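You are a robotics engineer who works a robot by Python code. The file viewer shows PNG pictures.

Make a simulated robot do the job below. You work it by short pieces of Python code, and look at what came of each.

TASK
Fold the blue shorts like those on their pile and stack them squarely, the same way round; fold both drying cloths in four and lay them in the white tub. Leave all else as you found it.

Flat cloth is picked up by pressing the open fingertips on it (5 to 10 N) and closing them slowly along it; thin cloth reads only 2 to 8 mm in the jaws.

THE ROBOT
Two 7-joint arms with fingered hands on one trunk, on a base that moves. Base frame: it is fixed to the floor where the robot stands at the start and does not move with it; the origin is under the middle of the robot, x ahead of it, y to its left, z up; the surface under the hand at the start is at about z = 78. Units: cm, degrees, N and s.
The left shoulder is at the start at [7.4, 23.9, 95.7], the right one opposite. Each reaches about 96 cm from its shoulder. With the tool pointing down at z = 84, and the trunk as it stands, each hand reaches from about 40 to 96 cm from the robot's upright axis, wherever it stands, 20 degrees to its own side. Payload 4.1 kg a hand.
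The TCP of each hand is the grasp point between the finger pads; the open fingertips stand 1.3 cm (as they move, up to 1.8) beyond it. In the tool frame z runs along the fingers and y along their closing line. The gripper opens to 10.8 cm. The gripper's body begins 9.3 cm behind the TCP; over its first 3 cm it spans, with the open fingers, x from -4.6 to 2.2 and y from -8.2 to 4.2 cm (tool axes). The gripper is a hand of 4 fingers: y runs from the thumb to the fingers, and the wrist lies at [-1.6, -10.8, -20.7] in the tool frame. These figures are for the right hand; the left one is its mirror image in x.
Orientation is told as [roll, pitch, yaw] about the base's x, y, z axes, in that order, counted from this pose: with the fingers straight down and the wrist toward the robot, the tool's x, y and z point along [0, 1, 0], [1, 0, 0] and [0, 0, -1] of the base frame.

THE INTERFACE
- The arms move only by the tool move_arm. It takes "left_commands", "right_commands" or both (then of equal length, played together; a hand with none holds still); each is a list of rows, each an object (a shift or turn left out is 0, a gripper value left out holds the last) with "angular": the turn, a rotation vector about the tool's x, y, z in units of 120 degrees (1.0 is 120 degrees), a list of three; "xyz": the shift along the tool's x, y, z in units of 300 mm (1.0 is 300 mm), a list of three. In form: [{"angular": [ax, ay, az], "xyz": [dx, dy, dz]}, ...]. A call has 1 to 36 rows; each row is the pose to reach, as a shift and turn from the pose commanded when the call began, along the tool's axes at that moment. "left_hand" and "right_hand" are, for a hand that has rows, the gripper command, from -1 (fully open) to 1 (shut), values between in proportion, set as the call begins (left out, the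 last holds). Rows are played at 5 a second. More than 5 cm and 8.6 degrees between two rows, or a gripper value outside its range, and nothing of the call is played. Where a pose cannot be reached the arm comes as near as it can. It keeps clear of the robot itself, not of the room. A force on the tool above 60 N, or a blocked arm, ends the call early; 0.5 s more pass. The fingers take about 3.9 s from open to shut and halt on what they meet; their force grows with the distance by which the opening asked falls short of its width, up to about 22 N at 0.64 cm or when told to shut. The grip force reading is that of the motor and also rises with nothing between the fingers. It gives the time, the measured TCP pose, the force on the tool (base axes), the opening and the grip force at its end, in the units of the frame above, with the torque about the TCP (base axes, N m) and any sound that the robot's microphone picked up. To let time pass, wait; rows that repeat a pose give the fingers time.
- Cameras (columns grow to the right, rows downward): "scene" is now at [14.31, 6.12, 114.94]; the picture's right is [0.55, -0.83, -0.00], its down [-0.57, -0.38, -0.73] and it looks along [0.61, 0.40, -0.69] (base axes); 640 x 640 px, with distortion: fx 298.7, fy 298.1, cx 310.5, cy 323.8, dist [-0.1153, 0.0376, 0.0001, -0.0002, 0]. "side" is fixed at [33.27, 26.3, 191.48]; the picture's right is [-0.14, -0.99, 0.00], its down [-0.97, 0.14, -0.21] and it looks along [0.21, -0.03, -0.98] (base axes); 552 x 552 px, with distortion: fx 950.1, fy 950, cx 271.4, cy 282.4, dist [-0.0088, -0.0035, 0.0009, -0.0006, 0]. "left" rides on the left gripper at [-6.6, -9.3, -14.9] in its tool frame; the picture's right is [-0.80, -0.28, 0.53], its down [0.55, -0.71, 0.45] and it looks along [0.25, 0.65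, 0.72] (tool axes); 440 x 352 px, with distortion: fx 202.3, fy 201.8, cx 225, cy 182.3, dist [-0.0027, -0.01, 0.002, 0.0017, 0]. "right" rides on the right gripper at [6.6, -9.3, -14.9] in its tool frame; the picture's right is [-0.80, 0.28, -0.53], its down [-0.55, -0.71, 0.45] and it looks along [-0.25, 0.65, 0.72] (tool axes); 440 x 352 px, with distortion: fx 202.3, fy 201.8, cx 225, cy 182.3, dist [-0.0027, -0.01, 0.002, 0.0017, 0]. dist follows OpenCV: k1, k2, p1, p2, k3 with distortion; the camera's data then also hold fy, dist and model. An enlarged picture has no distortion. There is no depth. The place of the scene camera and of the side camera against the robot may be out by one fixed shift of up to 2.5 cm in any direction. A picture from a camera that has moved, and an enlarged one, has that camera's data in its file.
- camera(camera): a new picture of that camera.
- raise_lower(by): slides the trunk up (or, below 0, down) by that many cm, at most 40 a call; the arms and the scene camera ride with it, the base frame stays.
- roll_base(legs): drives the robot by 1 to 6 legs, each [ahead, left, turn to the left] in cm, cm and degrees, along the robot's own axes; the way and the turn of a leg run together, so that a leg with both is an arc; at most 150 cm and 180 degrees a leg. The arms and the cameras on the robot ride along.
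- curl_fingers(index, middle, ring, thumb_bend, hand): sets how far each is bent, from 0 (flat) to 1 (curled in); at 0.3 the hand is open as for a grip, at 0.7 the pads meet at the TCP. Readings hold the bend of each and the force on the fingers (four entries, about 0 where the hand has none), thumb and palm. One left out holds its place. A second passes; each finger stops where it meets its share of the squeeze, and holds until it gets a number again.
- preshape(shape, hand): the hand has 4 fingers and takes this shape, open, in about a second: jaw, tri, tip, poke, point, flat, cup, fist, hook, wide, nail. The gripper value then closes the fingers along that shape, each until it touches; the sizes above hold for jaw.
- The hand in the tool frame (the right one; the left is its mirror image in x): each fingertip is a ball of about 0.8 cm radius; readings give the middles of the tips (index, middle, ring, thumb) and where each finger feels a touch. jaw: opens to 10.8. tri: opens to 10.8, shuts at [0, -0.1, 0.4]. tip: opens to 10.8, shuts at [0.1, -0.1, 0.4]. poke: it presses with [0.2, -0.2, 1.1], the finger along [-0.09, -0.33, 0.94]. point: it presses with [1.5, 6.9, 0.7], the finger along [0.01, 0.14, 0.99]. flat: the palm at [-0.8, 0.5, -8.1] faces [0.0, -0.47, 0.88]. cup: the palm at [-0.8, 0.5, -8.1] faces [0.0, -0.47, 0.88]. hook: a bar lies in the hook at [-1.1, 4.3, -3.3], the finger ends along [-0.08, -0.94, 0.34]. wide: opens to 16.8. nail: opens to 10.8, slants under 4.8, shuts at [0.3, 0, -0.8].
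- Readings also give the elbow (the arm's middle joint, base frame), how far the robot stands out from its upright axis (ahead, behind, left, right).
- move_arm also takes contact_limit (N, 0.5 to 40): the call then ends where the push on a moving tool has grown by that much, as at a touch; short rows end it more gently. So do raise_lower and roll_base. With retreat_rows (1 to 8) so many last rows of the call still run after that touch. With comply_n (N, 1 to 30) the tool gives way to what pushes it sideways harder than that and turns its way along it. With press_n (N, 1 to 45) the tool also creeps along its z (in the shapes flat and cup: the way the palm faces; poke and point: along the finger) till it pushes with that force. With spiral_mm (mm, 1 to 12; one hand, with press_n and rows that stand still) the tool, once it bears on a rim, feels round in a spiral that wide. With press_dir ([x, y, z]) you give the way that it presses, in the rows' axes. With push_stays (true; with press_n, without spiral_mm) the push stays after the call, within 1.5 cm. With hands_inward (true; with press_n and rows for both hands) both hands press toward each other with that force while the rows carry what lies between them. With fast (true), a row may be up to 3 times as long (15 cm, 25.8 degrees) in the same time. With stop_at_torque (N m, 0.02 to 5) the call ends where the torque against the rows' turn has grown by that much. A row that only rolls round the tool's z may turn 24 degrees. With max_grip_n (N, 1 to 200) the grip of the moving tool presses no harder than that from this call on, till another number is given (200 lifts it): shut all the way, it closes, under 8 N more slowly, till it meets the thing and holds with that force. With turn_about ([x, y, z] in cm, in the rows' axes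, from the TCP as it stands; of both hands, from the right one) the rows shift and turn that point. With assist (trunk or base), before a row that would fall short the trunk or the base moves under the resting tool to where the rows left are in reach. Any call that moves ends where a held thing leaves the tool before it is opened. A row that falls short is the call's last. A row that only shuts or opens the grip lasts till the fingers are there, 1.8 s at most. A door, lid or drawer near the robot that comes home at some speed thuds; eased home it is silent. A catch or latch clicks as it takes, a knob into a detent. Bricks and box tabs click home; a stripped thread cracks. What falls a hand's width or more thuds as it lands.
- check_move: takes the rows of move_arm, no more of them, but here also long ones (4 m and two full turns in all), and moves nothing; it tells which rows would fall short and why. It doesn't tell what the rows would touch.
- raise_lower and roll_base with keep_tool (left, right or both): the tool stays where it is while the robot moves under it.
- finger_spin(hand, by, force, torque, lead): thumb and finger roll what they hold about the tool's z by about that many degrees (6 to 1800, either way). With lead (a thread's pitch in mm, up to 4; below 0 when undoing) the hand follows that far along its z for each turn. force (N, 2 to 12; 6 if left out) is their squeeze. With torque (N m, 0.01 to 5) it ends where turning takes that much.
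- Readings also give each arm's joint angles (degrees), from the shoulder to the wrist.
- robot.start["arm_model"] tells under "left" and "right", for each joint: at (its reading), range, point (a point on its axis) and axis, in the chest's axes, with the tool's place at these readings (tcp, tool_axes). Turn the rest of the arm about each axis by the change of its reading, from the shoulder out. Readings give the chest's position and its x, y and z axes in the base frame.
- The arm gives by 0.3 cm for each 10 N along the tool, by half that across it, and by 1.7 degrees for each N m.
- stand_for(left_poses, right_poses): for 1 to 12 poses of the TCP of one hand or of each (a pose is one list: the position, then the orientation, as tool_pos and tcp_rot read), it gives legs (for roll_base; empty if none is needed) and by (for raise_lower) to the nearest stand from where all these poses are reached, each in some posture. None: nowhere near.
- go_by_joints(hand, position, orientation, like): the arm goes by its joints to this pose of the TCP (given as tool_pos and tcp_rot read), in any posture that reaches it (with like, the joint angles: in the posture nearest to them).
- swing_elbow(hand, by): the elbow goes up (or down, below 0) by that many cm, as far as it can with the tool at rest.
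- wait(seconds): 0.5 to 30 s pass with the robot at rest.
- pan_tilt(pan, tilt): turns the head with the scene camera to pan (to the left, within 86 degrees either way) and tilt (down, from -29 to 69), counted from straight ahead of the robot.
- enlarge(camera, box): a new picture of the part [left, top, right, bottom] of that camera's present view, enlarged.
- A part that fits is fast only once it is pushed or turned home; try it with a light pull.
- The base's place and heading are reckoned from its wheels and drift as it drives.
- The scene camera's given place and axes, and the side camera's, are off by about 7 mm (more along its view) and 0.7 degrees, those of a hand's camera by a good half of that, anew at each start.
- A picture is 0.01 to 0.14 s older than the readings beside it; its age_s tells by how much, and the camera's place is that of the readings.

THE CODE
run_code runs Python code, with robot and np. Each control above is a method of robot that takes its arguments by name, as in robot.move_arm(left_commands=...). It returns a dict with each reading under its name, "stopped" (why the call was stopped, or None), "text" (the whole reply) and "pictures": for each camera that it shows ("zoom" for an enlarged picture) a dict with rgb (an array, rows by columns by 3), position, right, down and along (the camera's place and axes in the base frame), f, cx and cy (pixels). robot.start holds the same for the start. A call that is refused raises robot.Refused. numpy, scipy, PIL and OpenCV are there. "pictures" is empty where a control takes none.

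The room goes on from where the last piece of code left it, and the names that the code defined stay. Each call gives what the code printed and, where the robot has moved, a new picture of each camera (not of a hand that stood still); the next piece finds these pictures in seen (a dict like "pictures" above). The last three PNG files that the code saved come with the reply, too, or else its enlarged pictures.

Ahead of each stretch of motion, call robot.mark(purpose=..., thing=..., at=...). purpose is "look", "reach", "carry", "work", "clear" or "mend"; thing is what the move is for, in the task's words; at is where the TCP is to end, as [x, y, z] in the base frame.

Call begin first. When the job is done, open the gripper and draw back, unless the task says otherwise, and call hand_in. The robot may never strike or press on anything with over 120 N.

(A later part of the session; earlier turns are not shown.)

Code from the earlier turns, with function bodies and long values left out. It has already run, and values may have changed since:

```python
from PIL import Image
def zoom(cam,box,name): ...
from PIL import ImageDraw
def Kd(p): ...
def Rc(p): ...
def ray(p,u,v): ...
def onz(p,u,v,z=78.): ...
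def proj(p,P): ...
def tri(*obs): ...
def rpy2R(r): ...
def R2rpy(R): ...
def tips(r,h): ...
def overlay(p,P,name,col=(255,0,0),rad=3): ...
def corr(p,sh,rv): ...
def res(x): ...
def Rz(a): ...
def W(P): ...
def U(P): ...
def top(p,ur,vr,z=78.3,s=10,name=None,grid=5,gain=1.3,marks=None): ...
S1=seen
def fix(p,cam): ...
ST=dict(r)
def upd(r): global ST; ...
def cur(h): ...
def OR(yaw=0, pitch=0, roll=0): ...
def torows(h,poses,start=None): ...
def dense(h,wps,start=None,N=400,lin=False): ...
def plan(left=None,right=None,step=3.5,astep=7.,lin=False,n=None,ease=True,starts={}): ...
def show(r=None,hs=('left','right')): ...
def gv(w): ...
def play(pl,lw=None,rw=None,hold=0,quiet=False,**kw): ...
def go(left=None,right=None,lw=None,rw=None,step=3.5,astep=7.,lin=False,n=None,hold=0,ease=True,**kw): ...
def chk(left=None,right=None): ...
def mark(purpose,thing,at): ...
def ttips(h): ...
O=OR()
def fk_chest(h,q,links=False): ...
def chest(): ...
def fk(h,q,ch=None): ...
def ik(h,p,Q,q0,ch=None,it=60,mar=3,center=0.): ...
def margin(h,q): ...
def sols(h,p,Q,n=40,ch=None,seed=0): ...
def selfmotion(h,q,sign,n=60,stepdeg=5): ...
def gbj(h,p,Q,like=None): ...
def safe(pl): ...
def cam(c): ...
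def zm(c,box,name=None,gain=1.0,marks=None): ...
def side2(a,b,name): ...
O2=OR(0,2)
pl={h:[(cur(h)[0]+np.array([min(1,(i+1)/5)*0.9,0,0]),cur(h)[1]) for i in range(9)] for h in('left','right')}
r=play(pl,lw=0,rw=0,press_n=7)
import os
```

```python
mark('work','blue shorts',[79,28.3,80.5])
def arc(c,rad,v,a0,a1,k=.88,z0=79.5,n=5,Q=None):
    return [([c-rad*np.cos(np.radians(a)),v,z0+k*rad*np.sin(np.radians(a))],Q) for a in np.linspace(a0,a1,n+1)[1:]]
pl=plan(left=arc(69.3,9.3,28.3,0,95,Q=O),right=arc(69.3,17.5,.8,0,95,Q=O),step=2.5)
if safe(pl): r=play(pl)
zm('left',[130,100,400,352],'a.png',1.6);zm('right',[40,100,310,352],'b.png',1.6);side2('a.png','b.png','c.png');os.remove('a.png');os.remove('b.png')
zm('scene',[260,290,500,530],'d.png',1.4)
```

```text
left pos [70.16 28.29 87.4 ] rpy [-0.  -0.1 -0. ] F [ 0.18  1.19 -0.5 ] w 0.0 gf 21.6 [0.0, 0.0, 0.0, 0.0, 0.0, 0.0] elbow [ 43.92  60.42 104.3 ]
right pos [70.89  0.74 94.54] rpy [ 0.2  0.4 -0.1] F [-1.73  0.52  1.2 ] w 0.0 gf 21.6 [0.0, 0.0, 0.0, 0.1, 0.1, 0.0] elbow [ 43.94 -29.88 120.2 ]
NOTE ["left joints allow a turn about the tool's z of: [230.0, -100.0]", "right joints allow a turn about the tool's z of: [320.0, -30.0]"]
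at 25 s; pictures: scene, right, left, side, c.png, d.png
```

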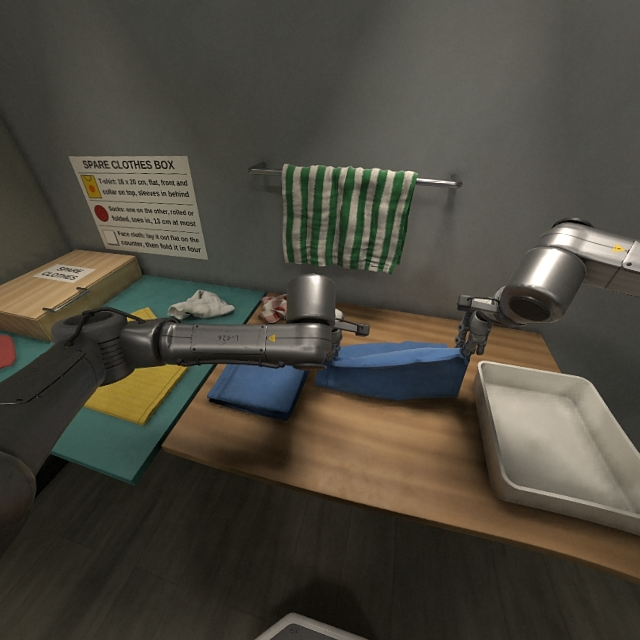

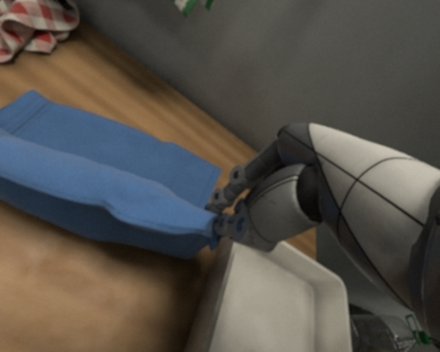

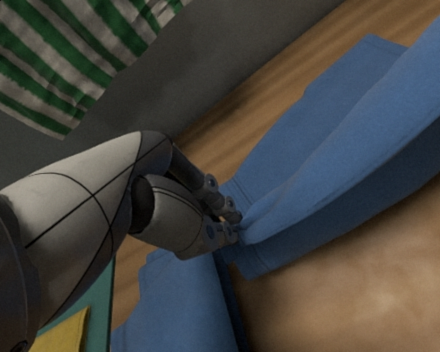

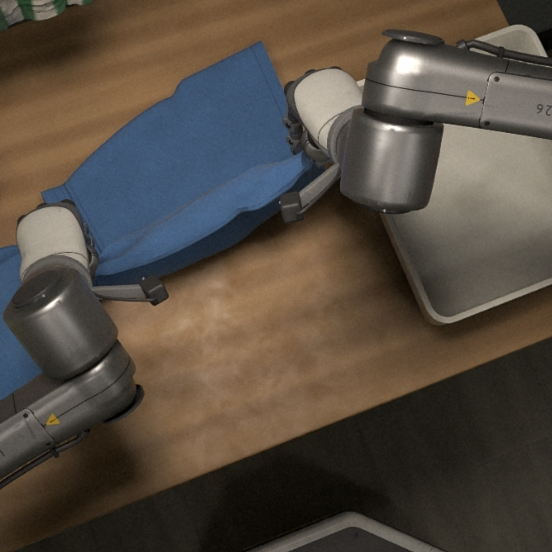

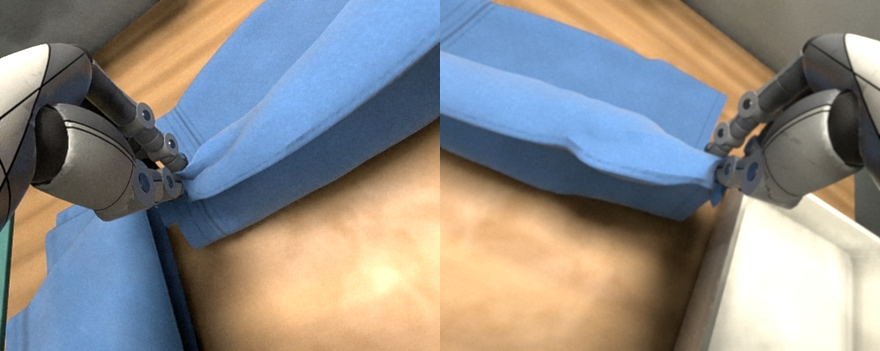

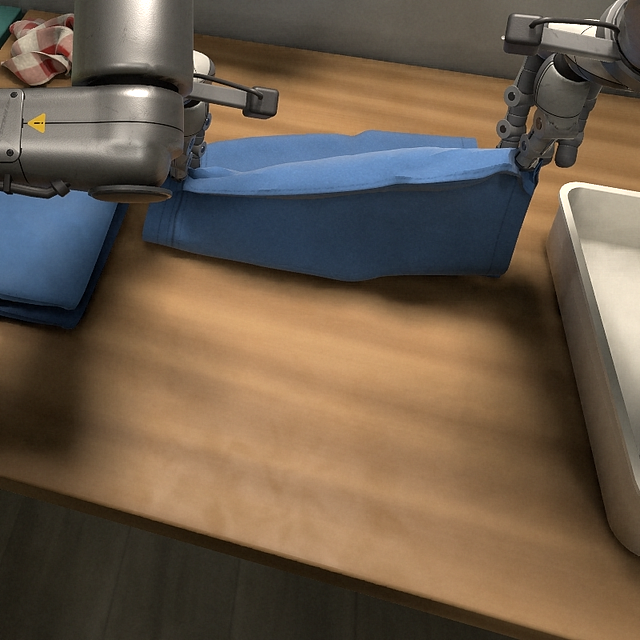

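```python
def simpath(h,wps,du=0,dv=0,dz=0,q=None,start=None,verbose=True):
    c,C=chest();ch=(c+np.array([du,dv,dz]),C)
    q=np.array(ST[h+'_joint angles'] if q is None else q,float)
    p0,Q0=start or cur(h)
    for t in np.linspace(0,1,5)[1:]:
        q,e=ik(h,p0,Q0,q,(c+t*np.array([du,dv,dz]),C),mar=1)
    pp,qq=dense(h,wps,(p0,Q0),N=12*len(wps));worst=0;mm=99
    for i,(p,Q) in enumerate(zip(pp,qq.as_matrix())):
        q,e=ik(h,p,Q,q,ch,it=40,mar=1,center=2);worst=max(worst,e);mm=min(mm,margin(h,q))
        if verbose and i%12==11: print('   ',p.round(0),q.round(0),'e %.2f'%e,'elbow',fk(h,q,ch)[2][3].round(0))
    print(h,'du',du,'dv',dv,'dz',dz,'worst %.2f margin %.0f'%(worst,mm));return q
for du in(0,8,12):
  for pit in(-25,-45):
    print('pitch',pit)
    simpath('left',[([79,28.3,81],OR(0,pit)),([84,28.3,83],OR(0,pit))],du,verbose=False)
    simpath('right',[([87,.8,81],OR(0,pit)),([92,.8,83],OR(0,pit))],du,verbose=False)
p=cam('scene');Image.fromarray(np.clip(p['rgb']*2.5,0,255).astype(np.uint8)).save('a.png')
print(U(onz(fix(S1['side'],'side'),350,515,25)),U(onz(fix(S1['side'],'side'),350,515,35)))
```

```text
pitch -25
left du 0 dv 0 dz 0 worst 0.00 margin 29
right du 0 dv 0 dz 0 worst 56.98 margin 1
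pitch -45
left du 0 dv 0 dz 0 worst 4.87 margin 15
right du 0 dv 0 dz 0 worst 55.50 margin 1
pitch -25
left du 8 dv 0 dz 0 worst 0.00 margin 15
right du 8 dv 0 dz 0 worst 0.00 margin 4
pitch -45
left du 8 dv 0 dz 0 worst 0.00 margin 15
right du 8 dv 0 dz 0 worst 50.11 margin 1
pitch -25
left du 12 dv 0 dz 0 worst 0.00 margin 8
right du 12 dv 0 dz 0 worst 0.00 margin 17
pitch -45
left du 12 dv 0 dz 0 worst 0.00 margin 8
right du 12 dv 0 dz 0 worst 10.92 margin 1
[30.81  6.74 25.  ] [31.28  7.38 35.  ]
at 25 s; pictures: a.png
```

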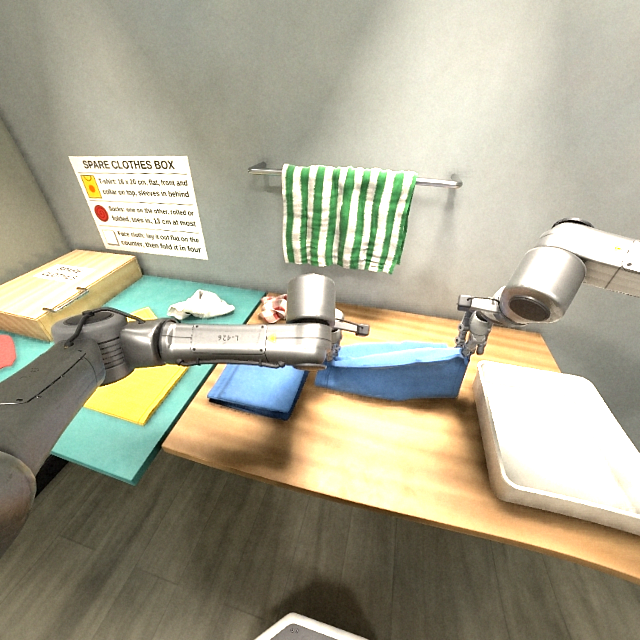

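```python
def wristinfo(h,q,ch=None):
    P,Q,pts,ax=fk(h,q,ch);w=P+Q@np.array([-1.6 if h=='right' else 1.6,-10.8,-20.7]);return P,Q,w,ax[5],pts[3],ax
for c in('scene','side'):
    p=cam(c);I=Image.fromarray(np.clip(p['rgb']*1.6,0,255).astype(np.uint8));d=ImageDraw.Draw(I)
    for h in('left','right'):
        P,Q,w,a6,el,ax=wristinfo(h,ST[h+'_joint angles'])
        for k in range(-15,16,5):
            u,v=proj(p,W(w+k*a6));d.ellipse([u-2,v-2,u+2,v+2],fill=(255,0,0) if k>0 else (0,255,0) if k<0 else (255,255,0))
        u,v=proj(p,W(el));u2,v2=proj(p,W(w))
        if np.isfinite(u): d.line([u,v,u2,v2],fill=(0,255,255))
    I.save(c+'.png')
side2('scene.png','side.png','c.png');os.remove('scene.png');os.remove('side.png')
```

```text
at 25 s; pictures: c.png
```

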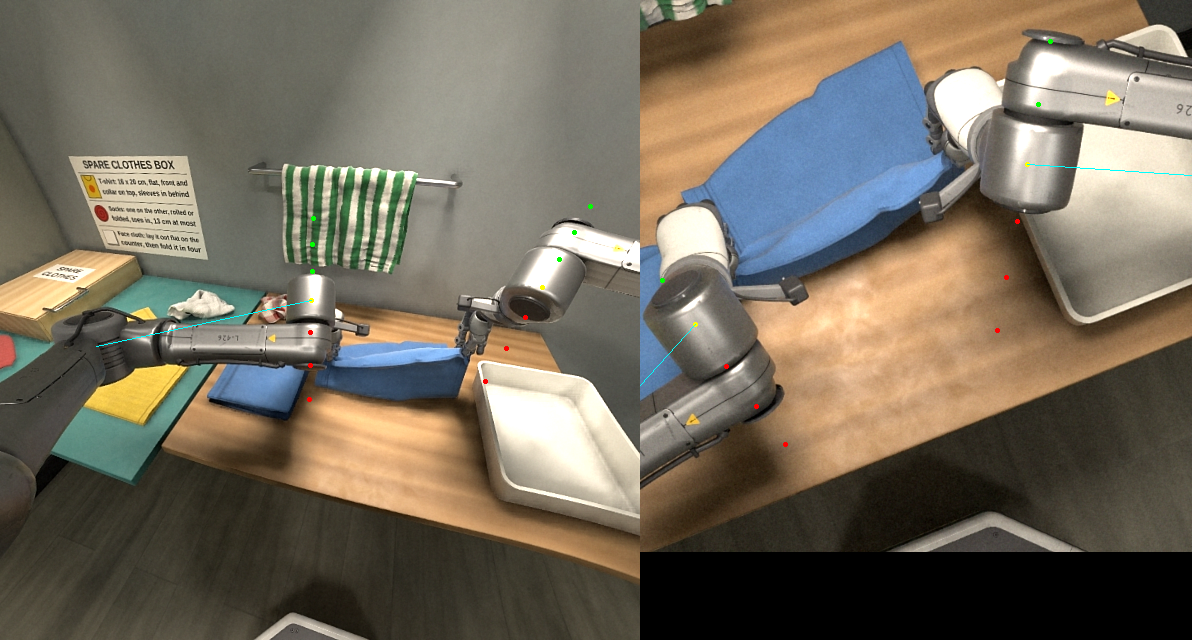

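```python
def spheres(h,q,ch=None):
    P,Q,w,a6,el,ax=wristinfo(h,q,ch);s=1 if h=='left' else -1;m=-s
    S=[(w+s*k*a6,4.8) for k in(-1,3,7)]
    for t in np.linspace(0,1,7): S.append(((w+s*7*a6)*(1-t)+(el+s*7*a6*0)*t,4.5+2*t))
    S.append((P+Q@np.array([6.6*m,-9.3,-14.9]),2.8))
    for t in np.linspace(0,1,4): S.append((P+Q@(np.array([-1.2*m,-1.5,-10])*(1-t)+np.array([-1.6*m,-10.8,-20.7])*t),4.2))
    return S
def env(h,q,ch=None):
    S=spheres(h,q,ch);return 'umax %.0f zmin %.0f'%(max(c[0]+r for c,r in S),min(c[2]-r for c,r in S))
for du in(9,11):
    c,C=chest();ch=(c+np.array([du,0,0]),C)
    q=simpath('left',[([79,28.3,81],OR(0,-25)),([82,28.3,82],OR(0,-25))],du);print(env('left',q,ch))
    q=simpath('right',[([87,.8,81],OR(0,-25)),([90,.8,82],OR(0,-25))],du);print(env('right',q,ch))
top(cam('side'),(55,100),(-10,40),s=16,name='a.png')
```

```text
[79. 28. 81.] [ 68.  42. -75.  97.  64. -77.  71.] e 0.00 elbow [ 56.  57. 109.]
    [82. 28. 82.] [ 71.  40. -76.  89.  69. -75.  65.] e 0.00 elbow [ 58.  55. 110.]
left du 9 dv 0 dz 0 worst 0.00 margin 13
umax 89 zmin 87
    [87.  1. 81.] [  79.   38.  -87.   52.  -90.   63. -149.] e 0.00 elbow [ 59. -19. 114.]
    [90.  1. 82.] [  79.   32.  -85.   39.  -87.   66. -158.] e 0.00 elbow [ 60. -15. 113.]
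right du 9 dv 0 dz 0 worst 0.00 margin 14
umax 97 zmin 87
    [79. 28. 81.] [ 67.  44. -75. 102.  63. -77.  74.] e 0.00 elbow [ 58.  58. 109.]
    [82. 28. 82.] [ 71.  42. -77.  94.  68. -75.  69.] e 0.00 elbow [ 59.  56. 110.]
left du 11 dv 0 dz 0 worst 0.00 margin 10
umax 89 zmin 87
    [87.  1. 81.] [  79.   41.  -88.   59.  -91.   62. -144.] e 0.00 elbow [ 61. -21. 114.]
    [90.  1. 82.] [  79.   36.  -86.   47.  -88.   65. -153.] e 0.00 elbow [ 62. -18. 114.]
right du 11 dv 0 dz 0 worst 0.00 margin 19
umax 97 zmin 87
at 25 s; pictures: a.png
```

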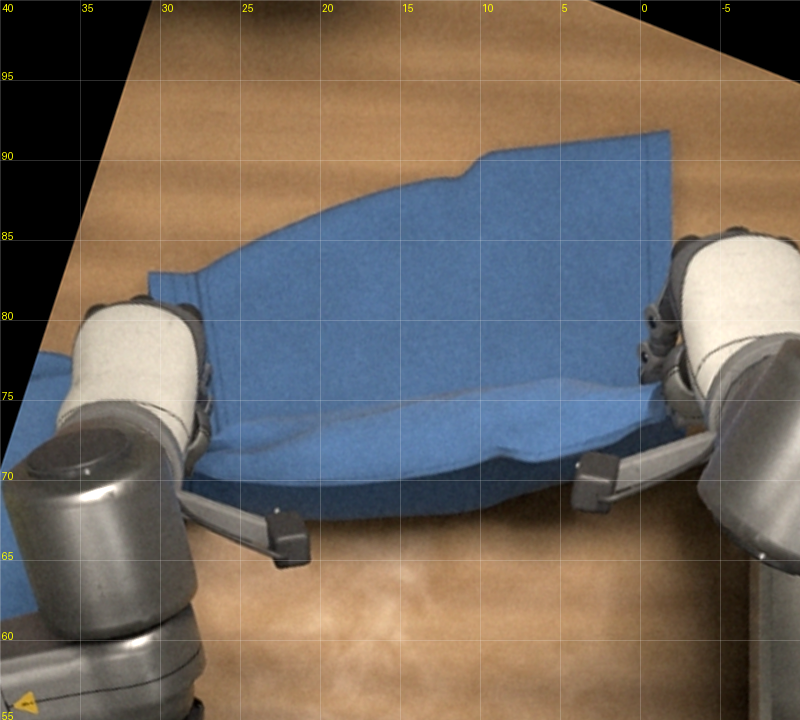

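```python
r=upd(robot.roll_base(legs=[[10,0,0]],keep_tool='both'));show(r);print(ST['robot x, y, heading'])
Qp=OR(0,-25)
pl=plan(left=[([73.5,28.3,86.6],OR(0,-10)),([77,28.3,84],OR(0,-20)),([78.5,28.3,81.3],Qp)],right=[([77.5,.8,93],OR(0,-10)),([84,.8,87.5],OR(0,-20)),([86.8,.8,81.3],Qp)],step=2.2)
if safe(pl): r=play(pl)
zm('left',[130,100,400,352],'a.png',1.6);zm('right',[40,100,310,352],'b.png',1.6);side2('a.png','b.png','c.png');os.remove('a.png');os.remove('b.png')
top(cam('side'),(55,100),(-10,40),s=16,name='d.png')
```

```text
left pos [70.5  28.34 87.4 ] rpy [-0.  -0.1 -0. ] F [ 0.61 -0.46 -0.6 ] w 0.0 gf 22.1 [0.1, 0.1, 0.1, 0.0, 0.1, 0.0] elbow [ 51.8   62.84 102.6 ]
right pos [71.21  0.75 94.58] rpy [ 0.3  0.2 -0.2] F [0.91 0.81 0.3 ] w 0.0 gf 21.6 [0.1, 0.0, 0.0, 0.0, 0.1, 0.1] elbow [ 51.8 -32.7 121.1]
[10.67, 20.02, 13.3]
left pos [78.53 28.34 81.37] rpy [-0.1 25.2 -0.1] F [ 0.45 -1.55 -1.1 ] w 0.0 gf 21.8 [0.0, 0.1, 0.0, 0.0, 0.0, 0.0] elbow [ 56.1   57.18 103.9 ]
right pos [86.84  0.82 81.29] rpy [ 0.2 25.   0.2] F [0.22 0.05 1.5 ] w 0.0 gf 22.1 [0.1, 0.1, 0.0, 0.0, 0.0, 0.0] elbow [ 59.25 -20.5  111.5 ]
NOTE ["left joints allow a turn about the tool's z of: [120.0, -110.0]", "right joints allow a turn about the tool's z of: [70.0, -10.0]"]
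at 31 s; pictures: scene, right, left, side, c.png, d.png
```

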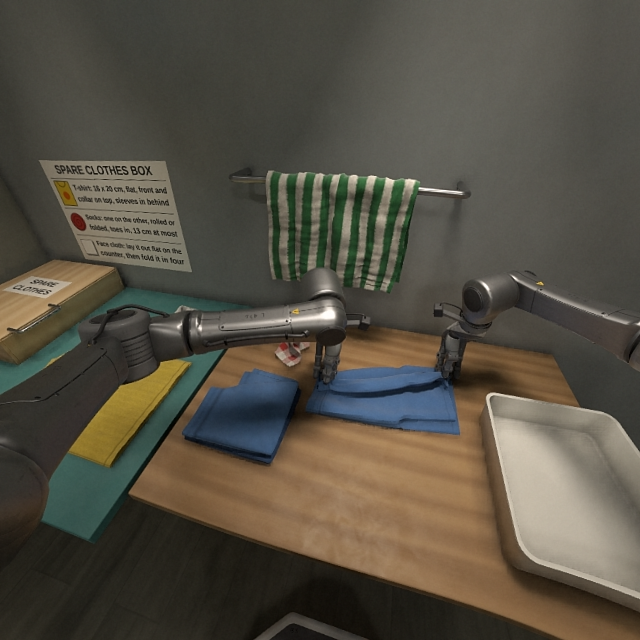

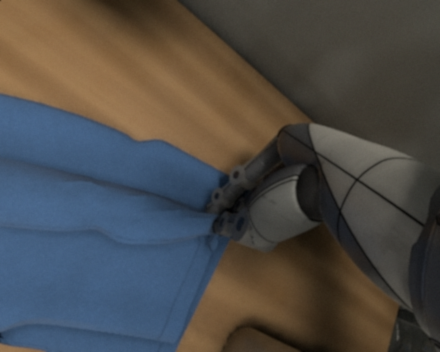

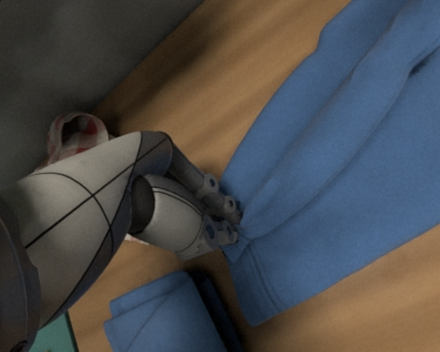

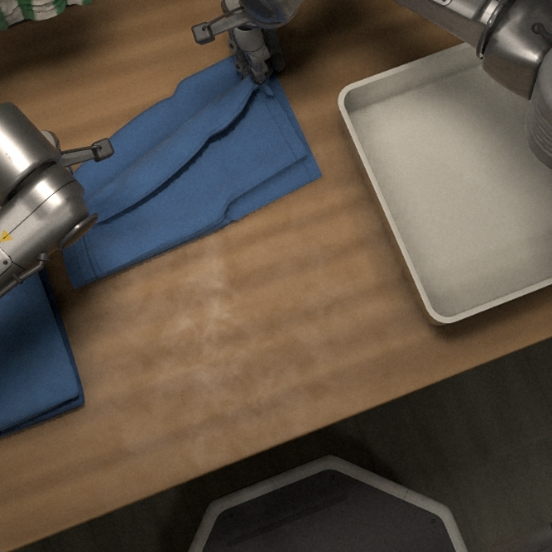

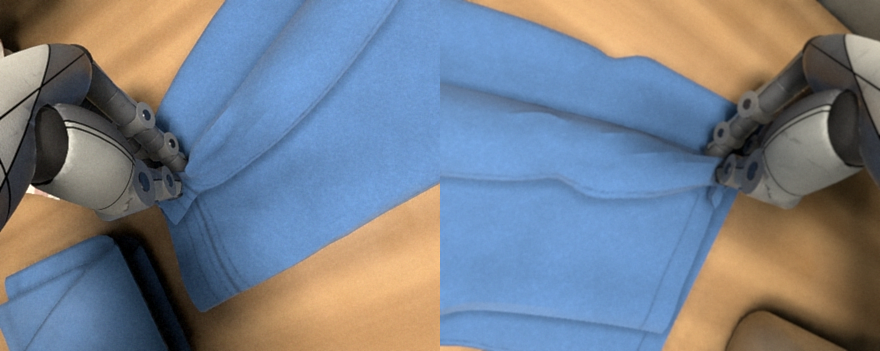

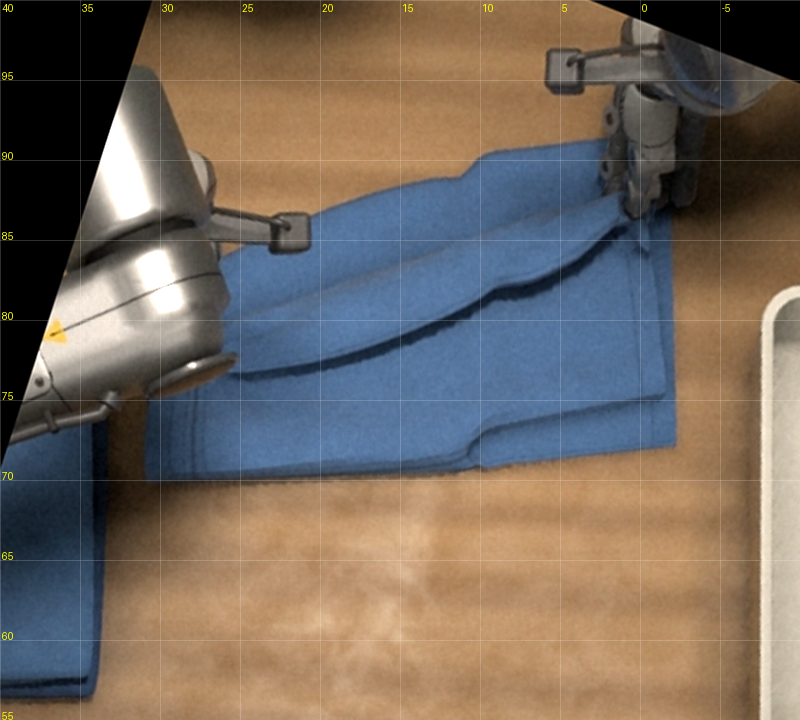

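```python
mark('mend','blue shorts',[77.4,28.3,81.3])
Qp=OR(0,-38)
pl=plan(left=[([75,28.3,84.3],OR(0,-25)),([71.3,28.3,86],OR(0,-25)),([72.8,28.3,84.8],OR(0,-30)),([75.3,28.3,83],OR(0,-35)),([77.4,28.3,81.5],Qp)],
        right=[([80,.7,88],OR(0,-25)),([71.8,.5,91.7],OR(0,-25)),([75,.4,87.5],OR(0,-30)),([80,.4,83.8],OR(0,-35)),([83.9,.4,81.5],Qp)],step=2.0)
print(len(pl['left']))
if safe(pl): r=play(pl)
def hands(name='c.png',g=1.6):
    zm('left',[130,100,400,352],'_a.png',g);zm('right',[40,100,310,352],'_b.png',g);side2('_a.png','_b.png',name);os.remove('_a.png');os.remove('_b.png')
hands()
top(cam('side'),(55,100),(-10,40),s=16,name='d.png')
```

```text
19
left pos [77.37 28.19 81.48] rpy [ 0.  37.6 -0.1] F [ 0.39 -0.09  0.3 ] w 0.0 gf 22.3 [0.0, 0.0, 0.0, 0.0, 0.1, 0.0] elbow [ 57.29  54.84 104.3 ]
right pos [83.83  0.38 81.55] rpy [-0.3 38.2 -0.2] F [1.31 2.05 0.8 ] w 0.0 gf 21.6 [0.0, 0.0, 0.1, 0.0, 0.0, 0.1] elbow [ 59.96 -18.41 111.1 ]
NOTE ["left joints allow a turn about the tool's z of: [100.0, -90.0]", "right joints allow a turn about the tool's z of: [60.0, -10.0]"]
at 35 s; pictures: scene, right, left, side, c.png, d.png
```

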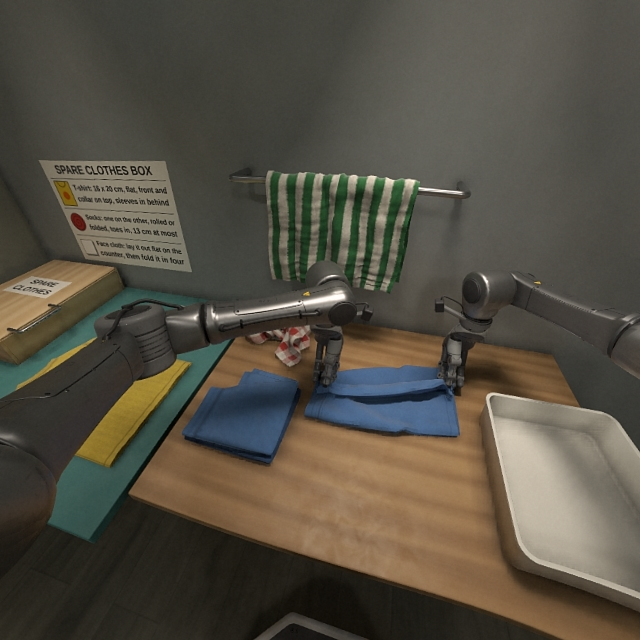

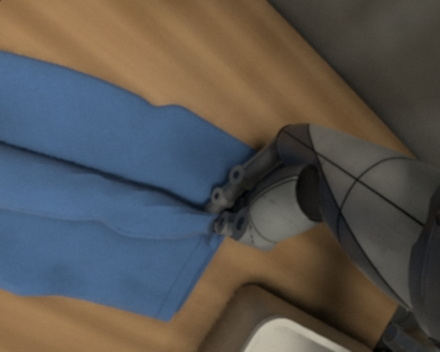

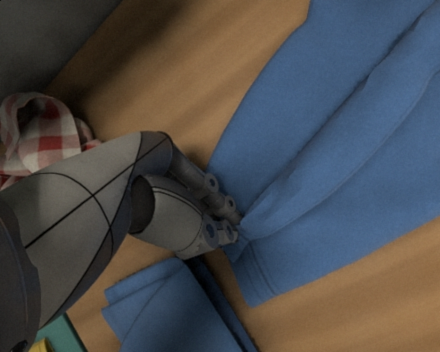

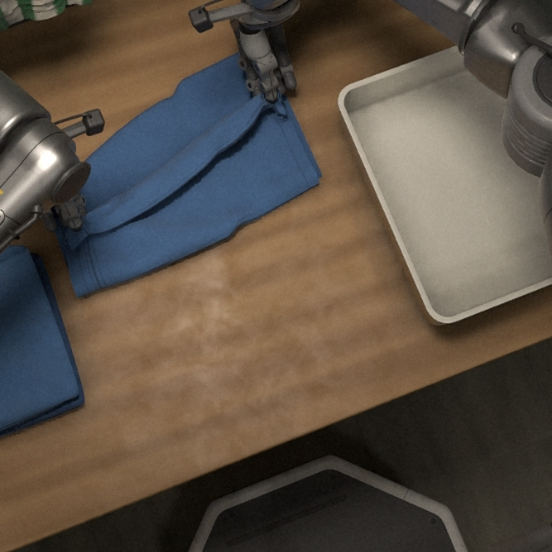

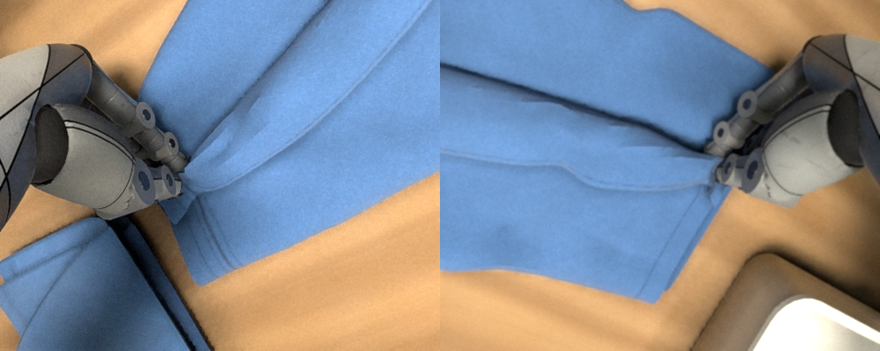

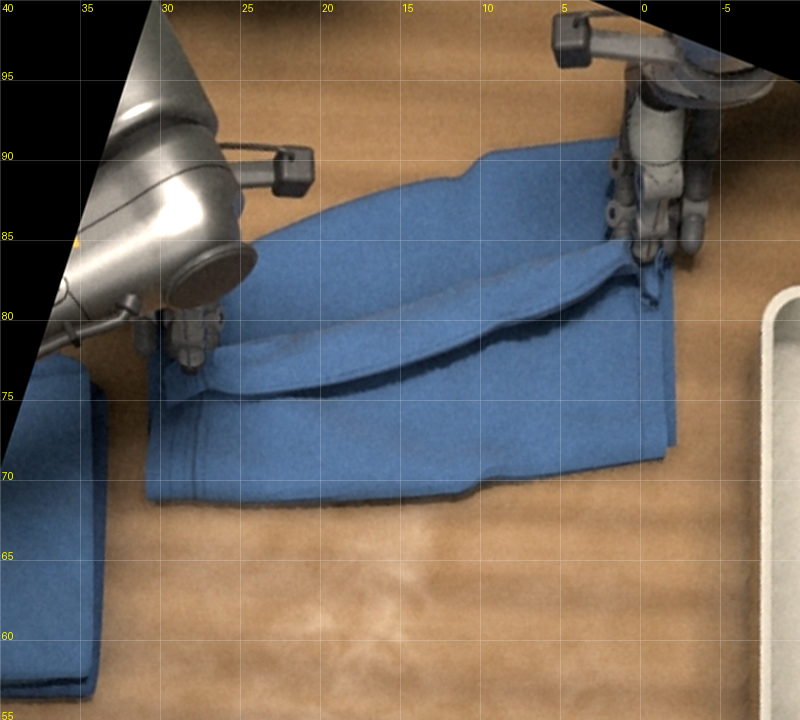

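```python
mark('work','blue shorts',[78.4,28.3,81.5])
r=go(left=[([78.5,28.4,81.6],Qp)],right=[([85.1,.3,81.6],Qp)],n=2,ease=False)
mark('clear','blue shorts',[80,28.3,82])
pl=plan(left=[([79,28.4,82],Qp)],right=[([85.6,.3,82],Qp)],n=5,ease=False)
r=play(pl,lw=3.0,rw=3.0)
hands()
top(cam('side'),(55,100),(-10,40),s=16,name='d.png')
```

```text
left pos [78.52 28.45 81.53] rpy [-0.2 38.1 -0.2] F [-1.12  0.06  0.8 ] w 0.0 gf 21.9 [0.1, 0.1, 0.0, 0.0, 0.0, 0.1] elbow [ 57.65  54.24 104.6 ]
right pos [85.17  0.34 81.52] rpy [-0.2 37.8 -0.1] F [-0.75 -0.54  0.6 ] w 0.0 gf 21.7 [0.1, 0.1, 0.1, 0.1, 0.0, 0.1] elbow [ 60.34 -17.26 111.  ]
NOTE ["left joints allow a turn about the tool's z of: [90.0, -90.0]", "right joints allow a turn about the tool's z of: [60.0, -10.0]"]
left pos [79.04 28.39 82.03] rpy [-0.2 38.1 -0.1] F [-0.14 -0.58  0.6 ] w 2.95 gf 0.0 [0.1, 0.0, 0.0, 0.1, 0.1, 0.0] elbow [ 57.97  53.85 104.9 ]
right pos [85.58  0.19 82.08] rpy [ 0.4 37.9  0.3] F [ 1.12 -0.47  2.5 ] w 2.97 gf 0.1 [0.1, 0.1, 0.0, 0.1, 0.1, 0.0] elbow [ 60.38 -17.07 111.2 ]
NOTE ["left joints allow a turn about the tool's z of: [90.0, -90.0]", "right joints allow a turn about the tool's z of: [50.0, -10.0]"]
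at 38 s; pictures: scene, right, left, side, c.png, d.png
```

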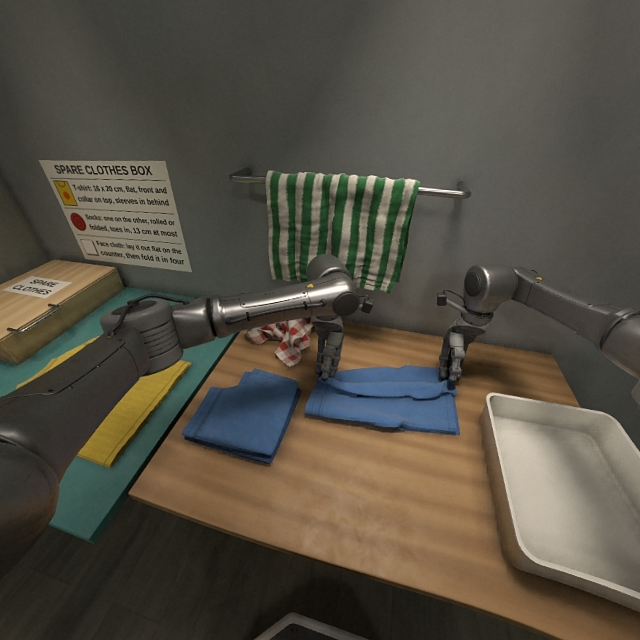

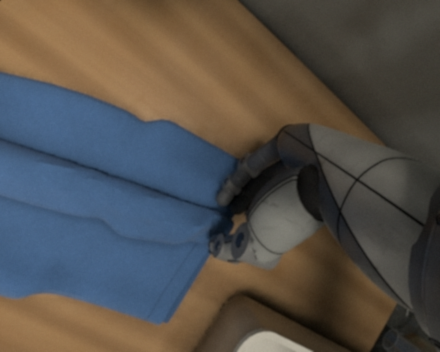

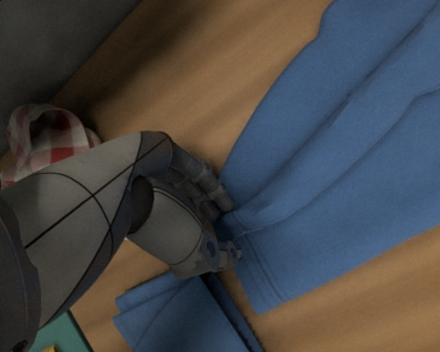

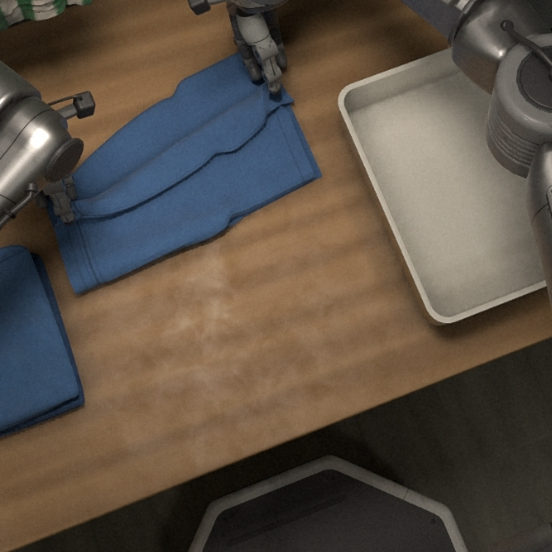

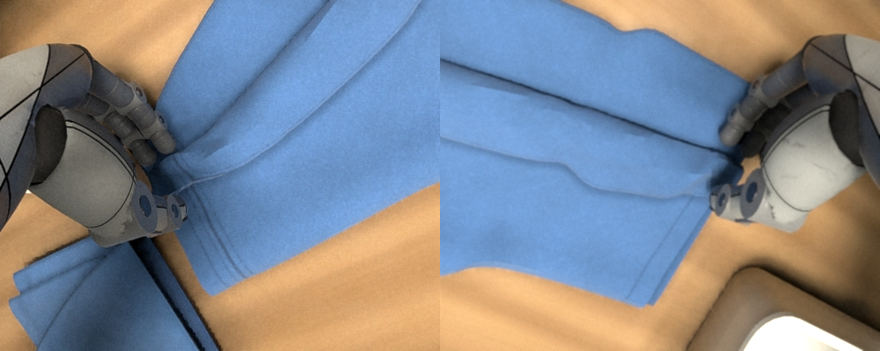

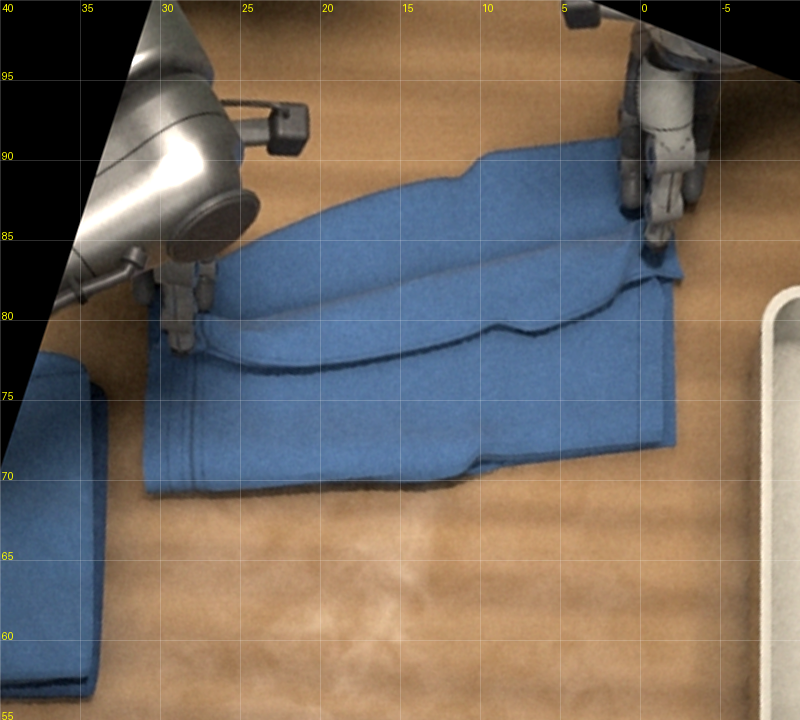

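```python
zs=zm('scene',[300,320,480,460],'a.png',1.7)
zl=zm('left',[190,130,330,270],'_a.png',2.0);zr=zm('right',[130,130,270,270],'_b.png',2.0);side2('_a.png','_b.png','c.png');os.remove('_a.png');os.remove('_b.png')
zd=zm('side',[40,50,330,310],'b.png',1.6)
print(ttips('left'),ttips('right'))
```

```text
[[80.65 27.56 80.37]
 [80.53 29.4  80.23]
 [80.91 31.05 80.57]
 [77.02 28.47 83.25]] [[87.03  1.13 80.42]
 [87.15 -0.82 80.3 ]
 [87.28 -2.51 80.55]
 [83.58  0.05 83.29]]
at 38 s; pictures: a.png, c.png, b.png
```

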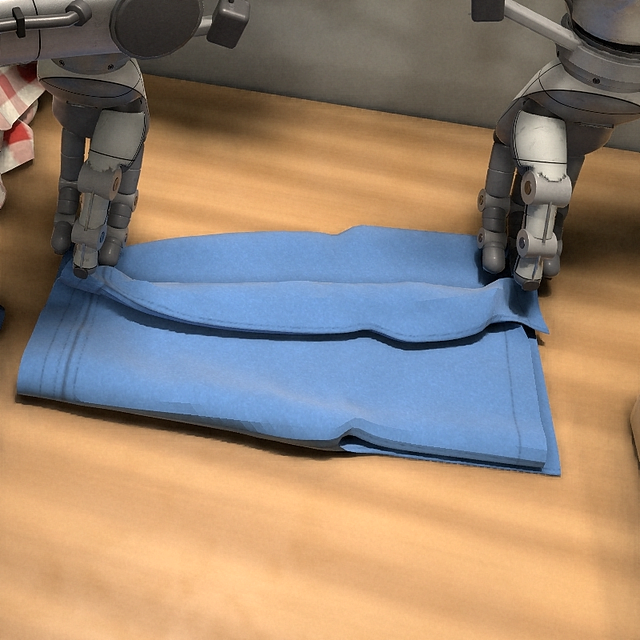

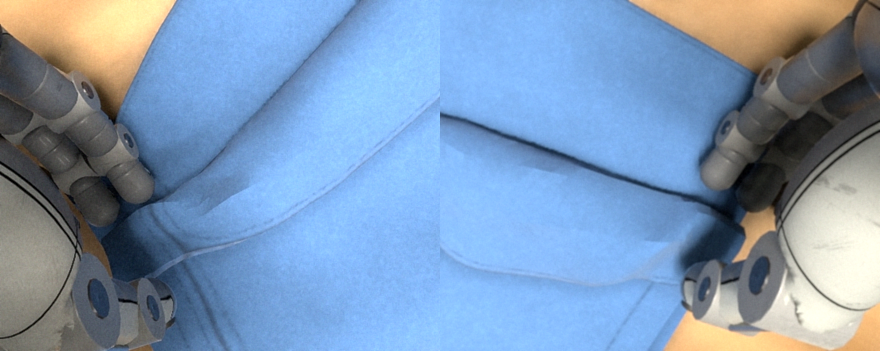

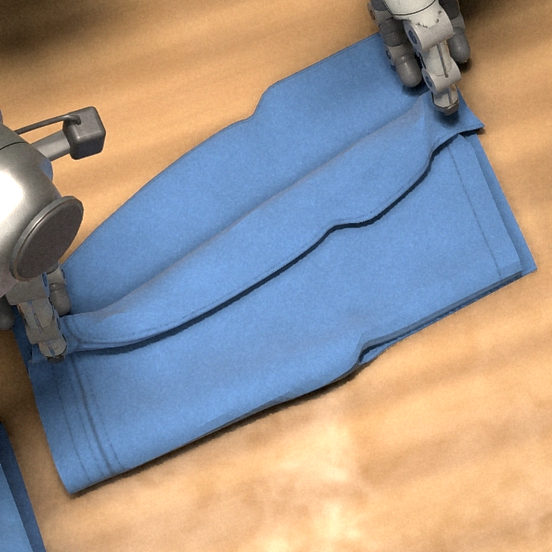

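```python
for n,obs in [('waist seam',[(zs,101,284),(zd,66,347),(zl,185,257)]),('notch',[(zs,368,328),(zd,335,226),(zr,125,257)]),('hem corner',[(zs,549,331),(zd,484,128)]),('hem stitch',[(zs,503,316),(zd,447,137)]),('inner hem top',[(zs,545,460),(zd,523,272)]),('inner hem low',[(zs,560,474),(zd,537,271)]),('far notch',[(zs,342,233),(zd,252,115)])]:
    P,e=tri(*obs);print(n,U(P),e)
def edgepts(pa,A,pb,B):
    # A: points on a curve in picture a; B: polyline of the same curve in picture b
    B=np.array(B,float);t=np.linspace(0,len(B)-1,400);Bd=np.stack([np.interp(t,np.arange(len(B)),B[:,i]) for i in range(2)],1)
    for a in A:
        best=None
        for z in np.arange(77,84,.05):
            P=onz(pa,*a,z);d=np.linalg.norm(Bd-proj(pb,P),axis=1).min()
            if best is None or d<best[0]: best=(d,U(P))
        print(a,best[1],round(best[0],1))
edgepts(zd,[(80,348),(110,343),(150,333),(200,309),(270,272),(380,211),(415,181),(432,152)],zs,[(100,283),(115,297),(150,312),(200,325),(260,332),(320,334),(368,328),(395,340),(430,341),(480,330),(497,317),(520,317),(549,331)])
```

```text
waist seam [77.26 27.51 81.01] [0.15, 0.18, 0.07]
notch [80.61  7.28 77.65] [1.85, 1.67, 3.38]
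hem corner [81.94 -2.3  79.73] [0.14, 0.14]
hem stitch [82.24  0.41 79.91] [0.35, 0.35]
inner hem top [71.98 -0.97 79.4 ] [0.17, 0.17]
inner hem low [72.   -2.06 78.39] [0.12, 0.12]
far notch [88.87 11.23 78.49] [0.02, 0.02]
(80, 348) [77.24 26.9  80.4 ] 0.2
(110, 343) [77.13 25.08 79.6 ] 0.2
(150, 333) [76.89 22.51 79.4 ] 0.6
(200, 309) [77.46 19.01 78.7 ] 0.5
(270, 272) [78.   13.96 79.1 ] 0.3
(380, 211) [79.07  5.93 79.65] 0.2
(415, 181) [79.87  3.18 80.4 ] 0.5
(432, 152) [81.02  1.54 81.15] 0.1
at 38 s; pictures: none, as the robot has not moved
```

```python
def tcp_for(tip_tool,P,Q): return np.array(P,float)-Q@np.array(tip_tool,float)
QL,QR=OR(-10,15),OR(10,15)
tl,tr=[.2,-3.8,.45],[-.2,-3.8,.45]
mark('mend','blue shorts',tcp_for(tl,[86,21,81],QL))
pl=plan(left=[(tcp_for(tl,[75.5,28.4,84.2],OR(-4,-15)),OR(-4,-15)),(tcp_for(tl,[74.6,28.3,81.2],QL),QL)],right=[(tcp_for(tr,[80.5,.8,84.2],OR(4,-15)),OR(4,-15)),(tcp_for(tr,[78.4,1.2,81.2],QR),QR)],step=2.5,astep=7.5)
if safe(pl): r=play(pl,lw=6,rw=6)
print(ttips('left'),ttips('right'),env('left',ST['left_joint angles']),env('right',ST['right_joint angles']))
hands()
```

```text
left pos [78.03 27.43 82.61] rpy [  0.5 -15.  -10. ] F [0.14 0.17 0.1 ] w 5.73 gf 0.0 [0.0, 0.0, 0.0, 0.0, 0.0, 0.0] elbow [49.23 62.84 98.2 ]
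right pos [81.77  2.04 82.57] rpy [  0.1 -14.7  10. ] F [-0.58  0.14  1.2 ] w 5.71 gf 0.1 [0.1, 0.0, 0.0, 0.0, 0.0, 0.1] elbow [ 53.16 -30.86 111.8 ]
NOTE ["left joints allow a turn about the tool's z of: [70.0, -60.0]", "right joints allow a turn about the tool's z of: [350.0, -40.0]"]
[[81.64 26.02 83.11]
 [81.88 27.78 83.1 ]
 [82.1  29.49 83.64]
 [74.51 28.46 81.38]] [[85.24  3.52 83.03]
 [85.59  1.64 83.15]
 [85.91 -0.03 83.5 ]
 [78.3   1.04 81.29]] umax 78 zmin 88 umax 82 zmin 88
at 41 s; pictures: scene, right, left, side, c.png
```

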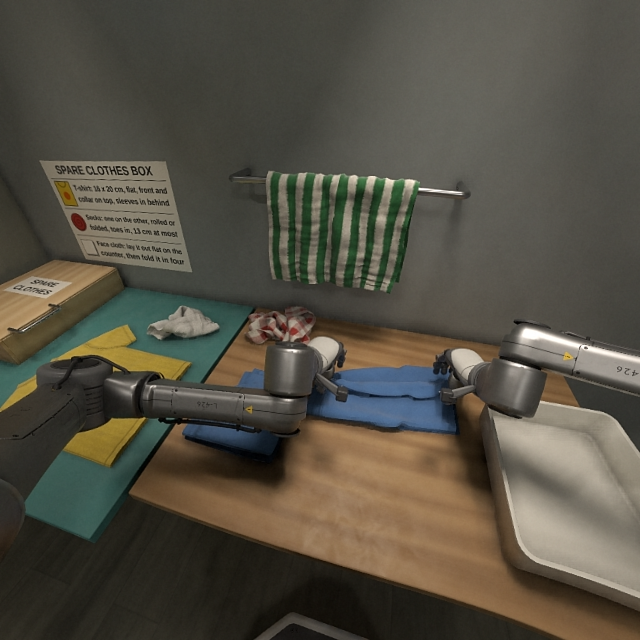

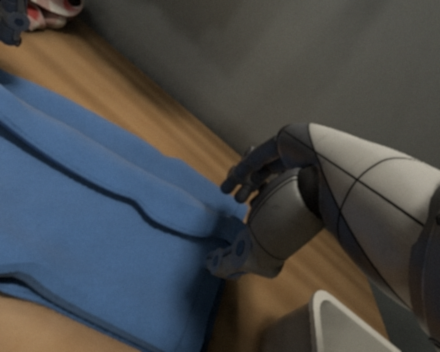

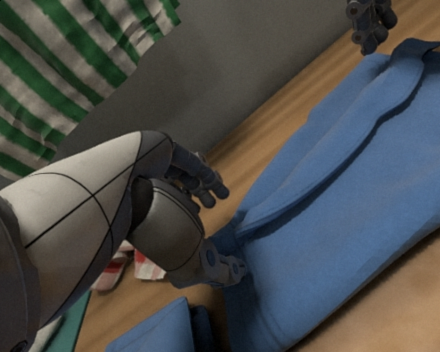

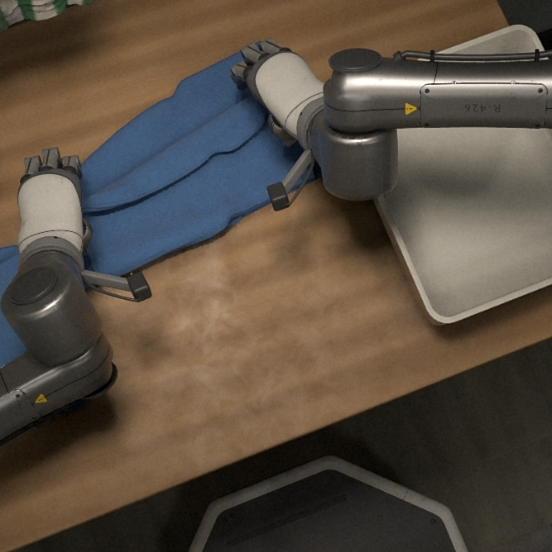

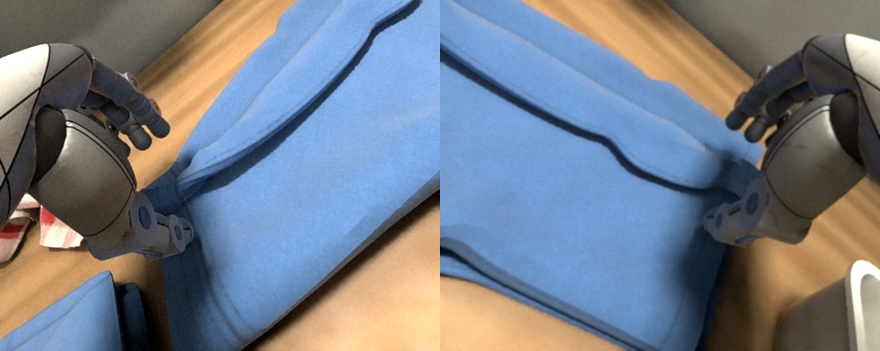

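```python
tl,tr=ST['left_fingertips'][3],ST['right_fingertips'][3]
QL2,QR2=OR(-18,15),OR(18,15)
pl=plan(left=[(tcp_for(tl,[75.6,28,79.85],QL),QL),(tcp_for(tl,[78.5,27,79.8],QL),QL),(tcp_for(tl,[81,25.3,80.3],QL),QL),(tcp_for(tl,[83.5,23.2,80.9],QL2),QL2)],
        right=[(tcp_for(tr,[79.4,1.3,79.8],QR),QR),(tcp_for(tr,[82.5,1.7,79.75],QR),QR),(tcp_for(tr,[85.3,3,80.3],QR),QR),(tcp_for(tr,[87.8,4.6,80.9],QR2),QR2)],step=1.2)
if safe(pl): r=play(pl)
print(ttips('left')[3],ttips('right')[3])
hands()
top(cam('side'),(55,100),(-10,40),s=16,name='d.png')
```

```text
left pos [86.87 21.71 82.13] rpy [  0.  -14.8 -17.8] F [ 0.32 -0.39 -0.8 ] w 5.75 gf 0.1 [0.0, 0.0, 0.0, 0.0, 0.0, 0.1] elbow [54.21 57.02 99.7 ]
right pos [91.17  6.06 82.32] rpy [ -0.3 -15.1  17.9] F [-1.57 -0.96 -0.1 ] w 5.73 gf 0.0 [0.1, 0.1, 0.1, 0.1, 0.0, 0.0] elbow [ 57.38 -24.88 112.3 ]
NOTE ["left joints allow a turn about the tool's z of: [50.0, -80.0]", "right joints allow a turn about the tool's z of: [150.0, -10.0]"]
[83.52 23.21 80.91] [87.88  4.6  81.01]
at 43 s; pictures: scene, right, left, side, c.png, d.png
```

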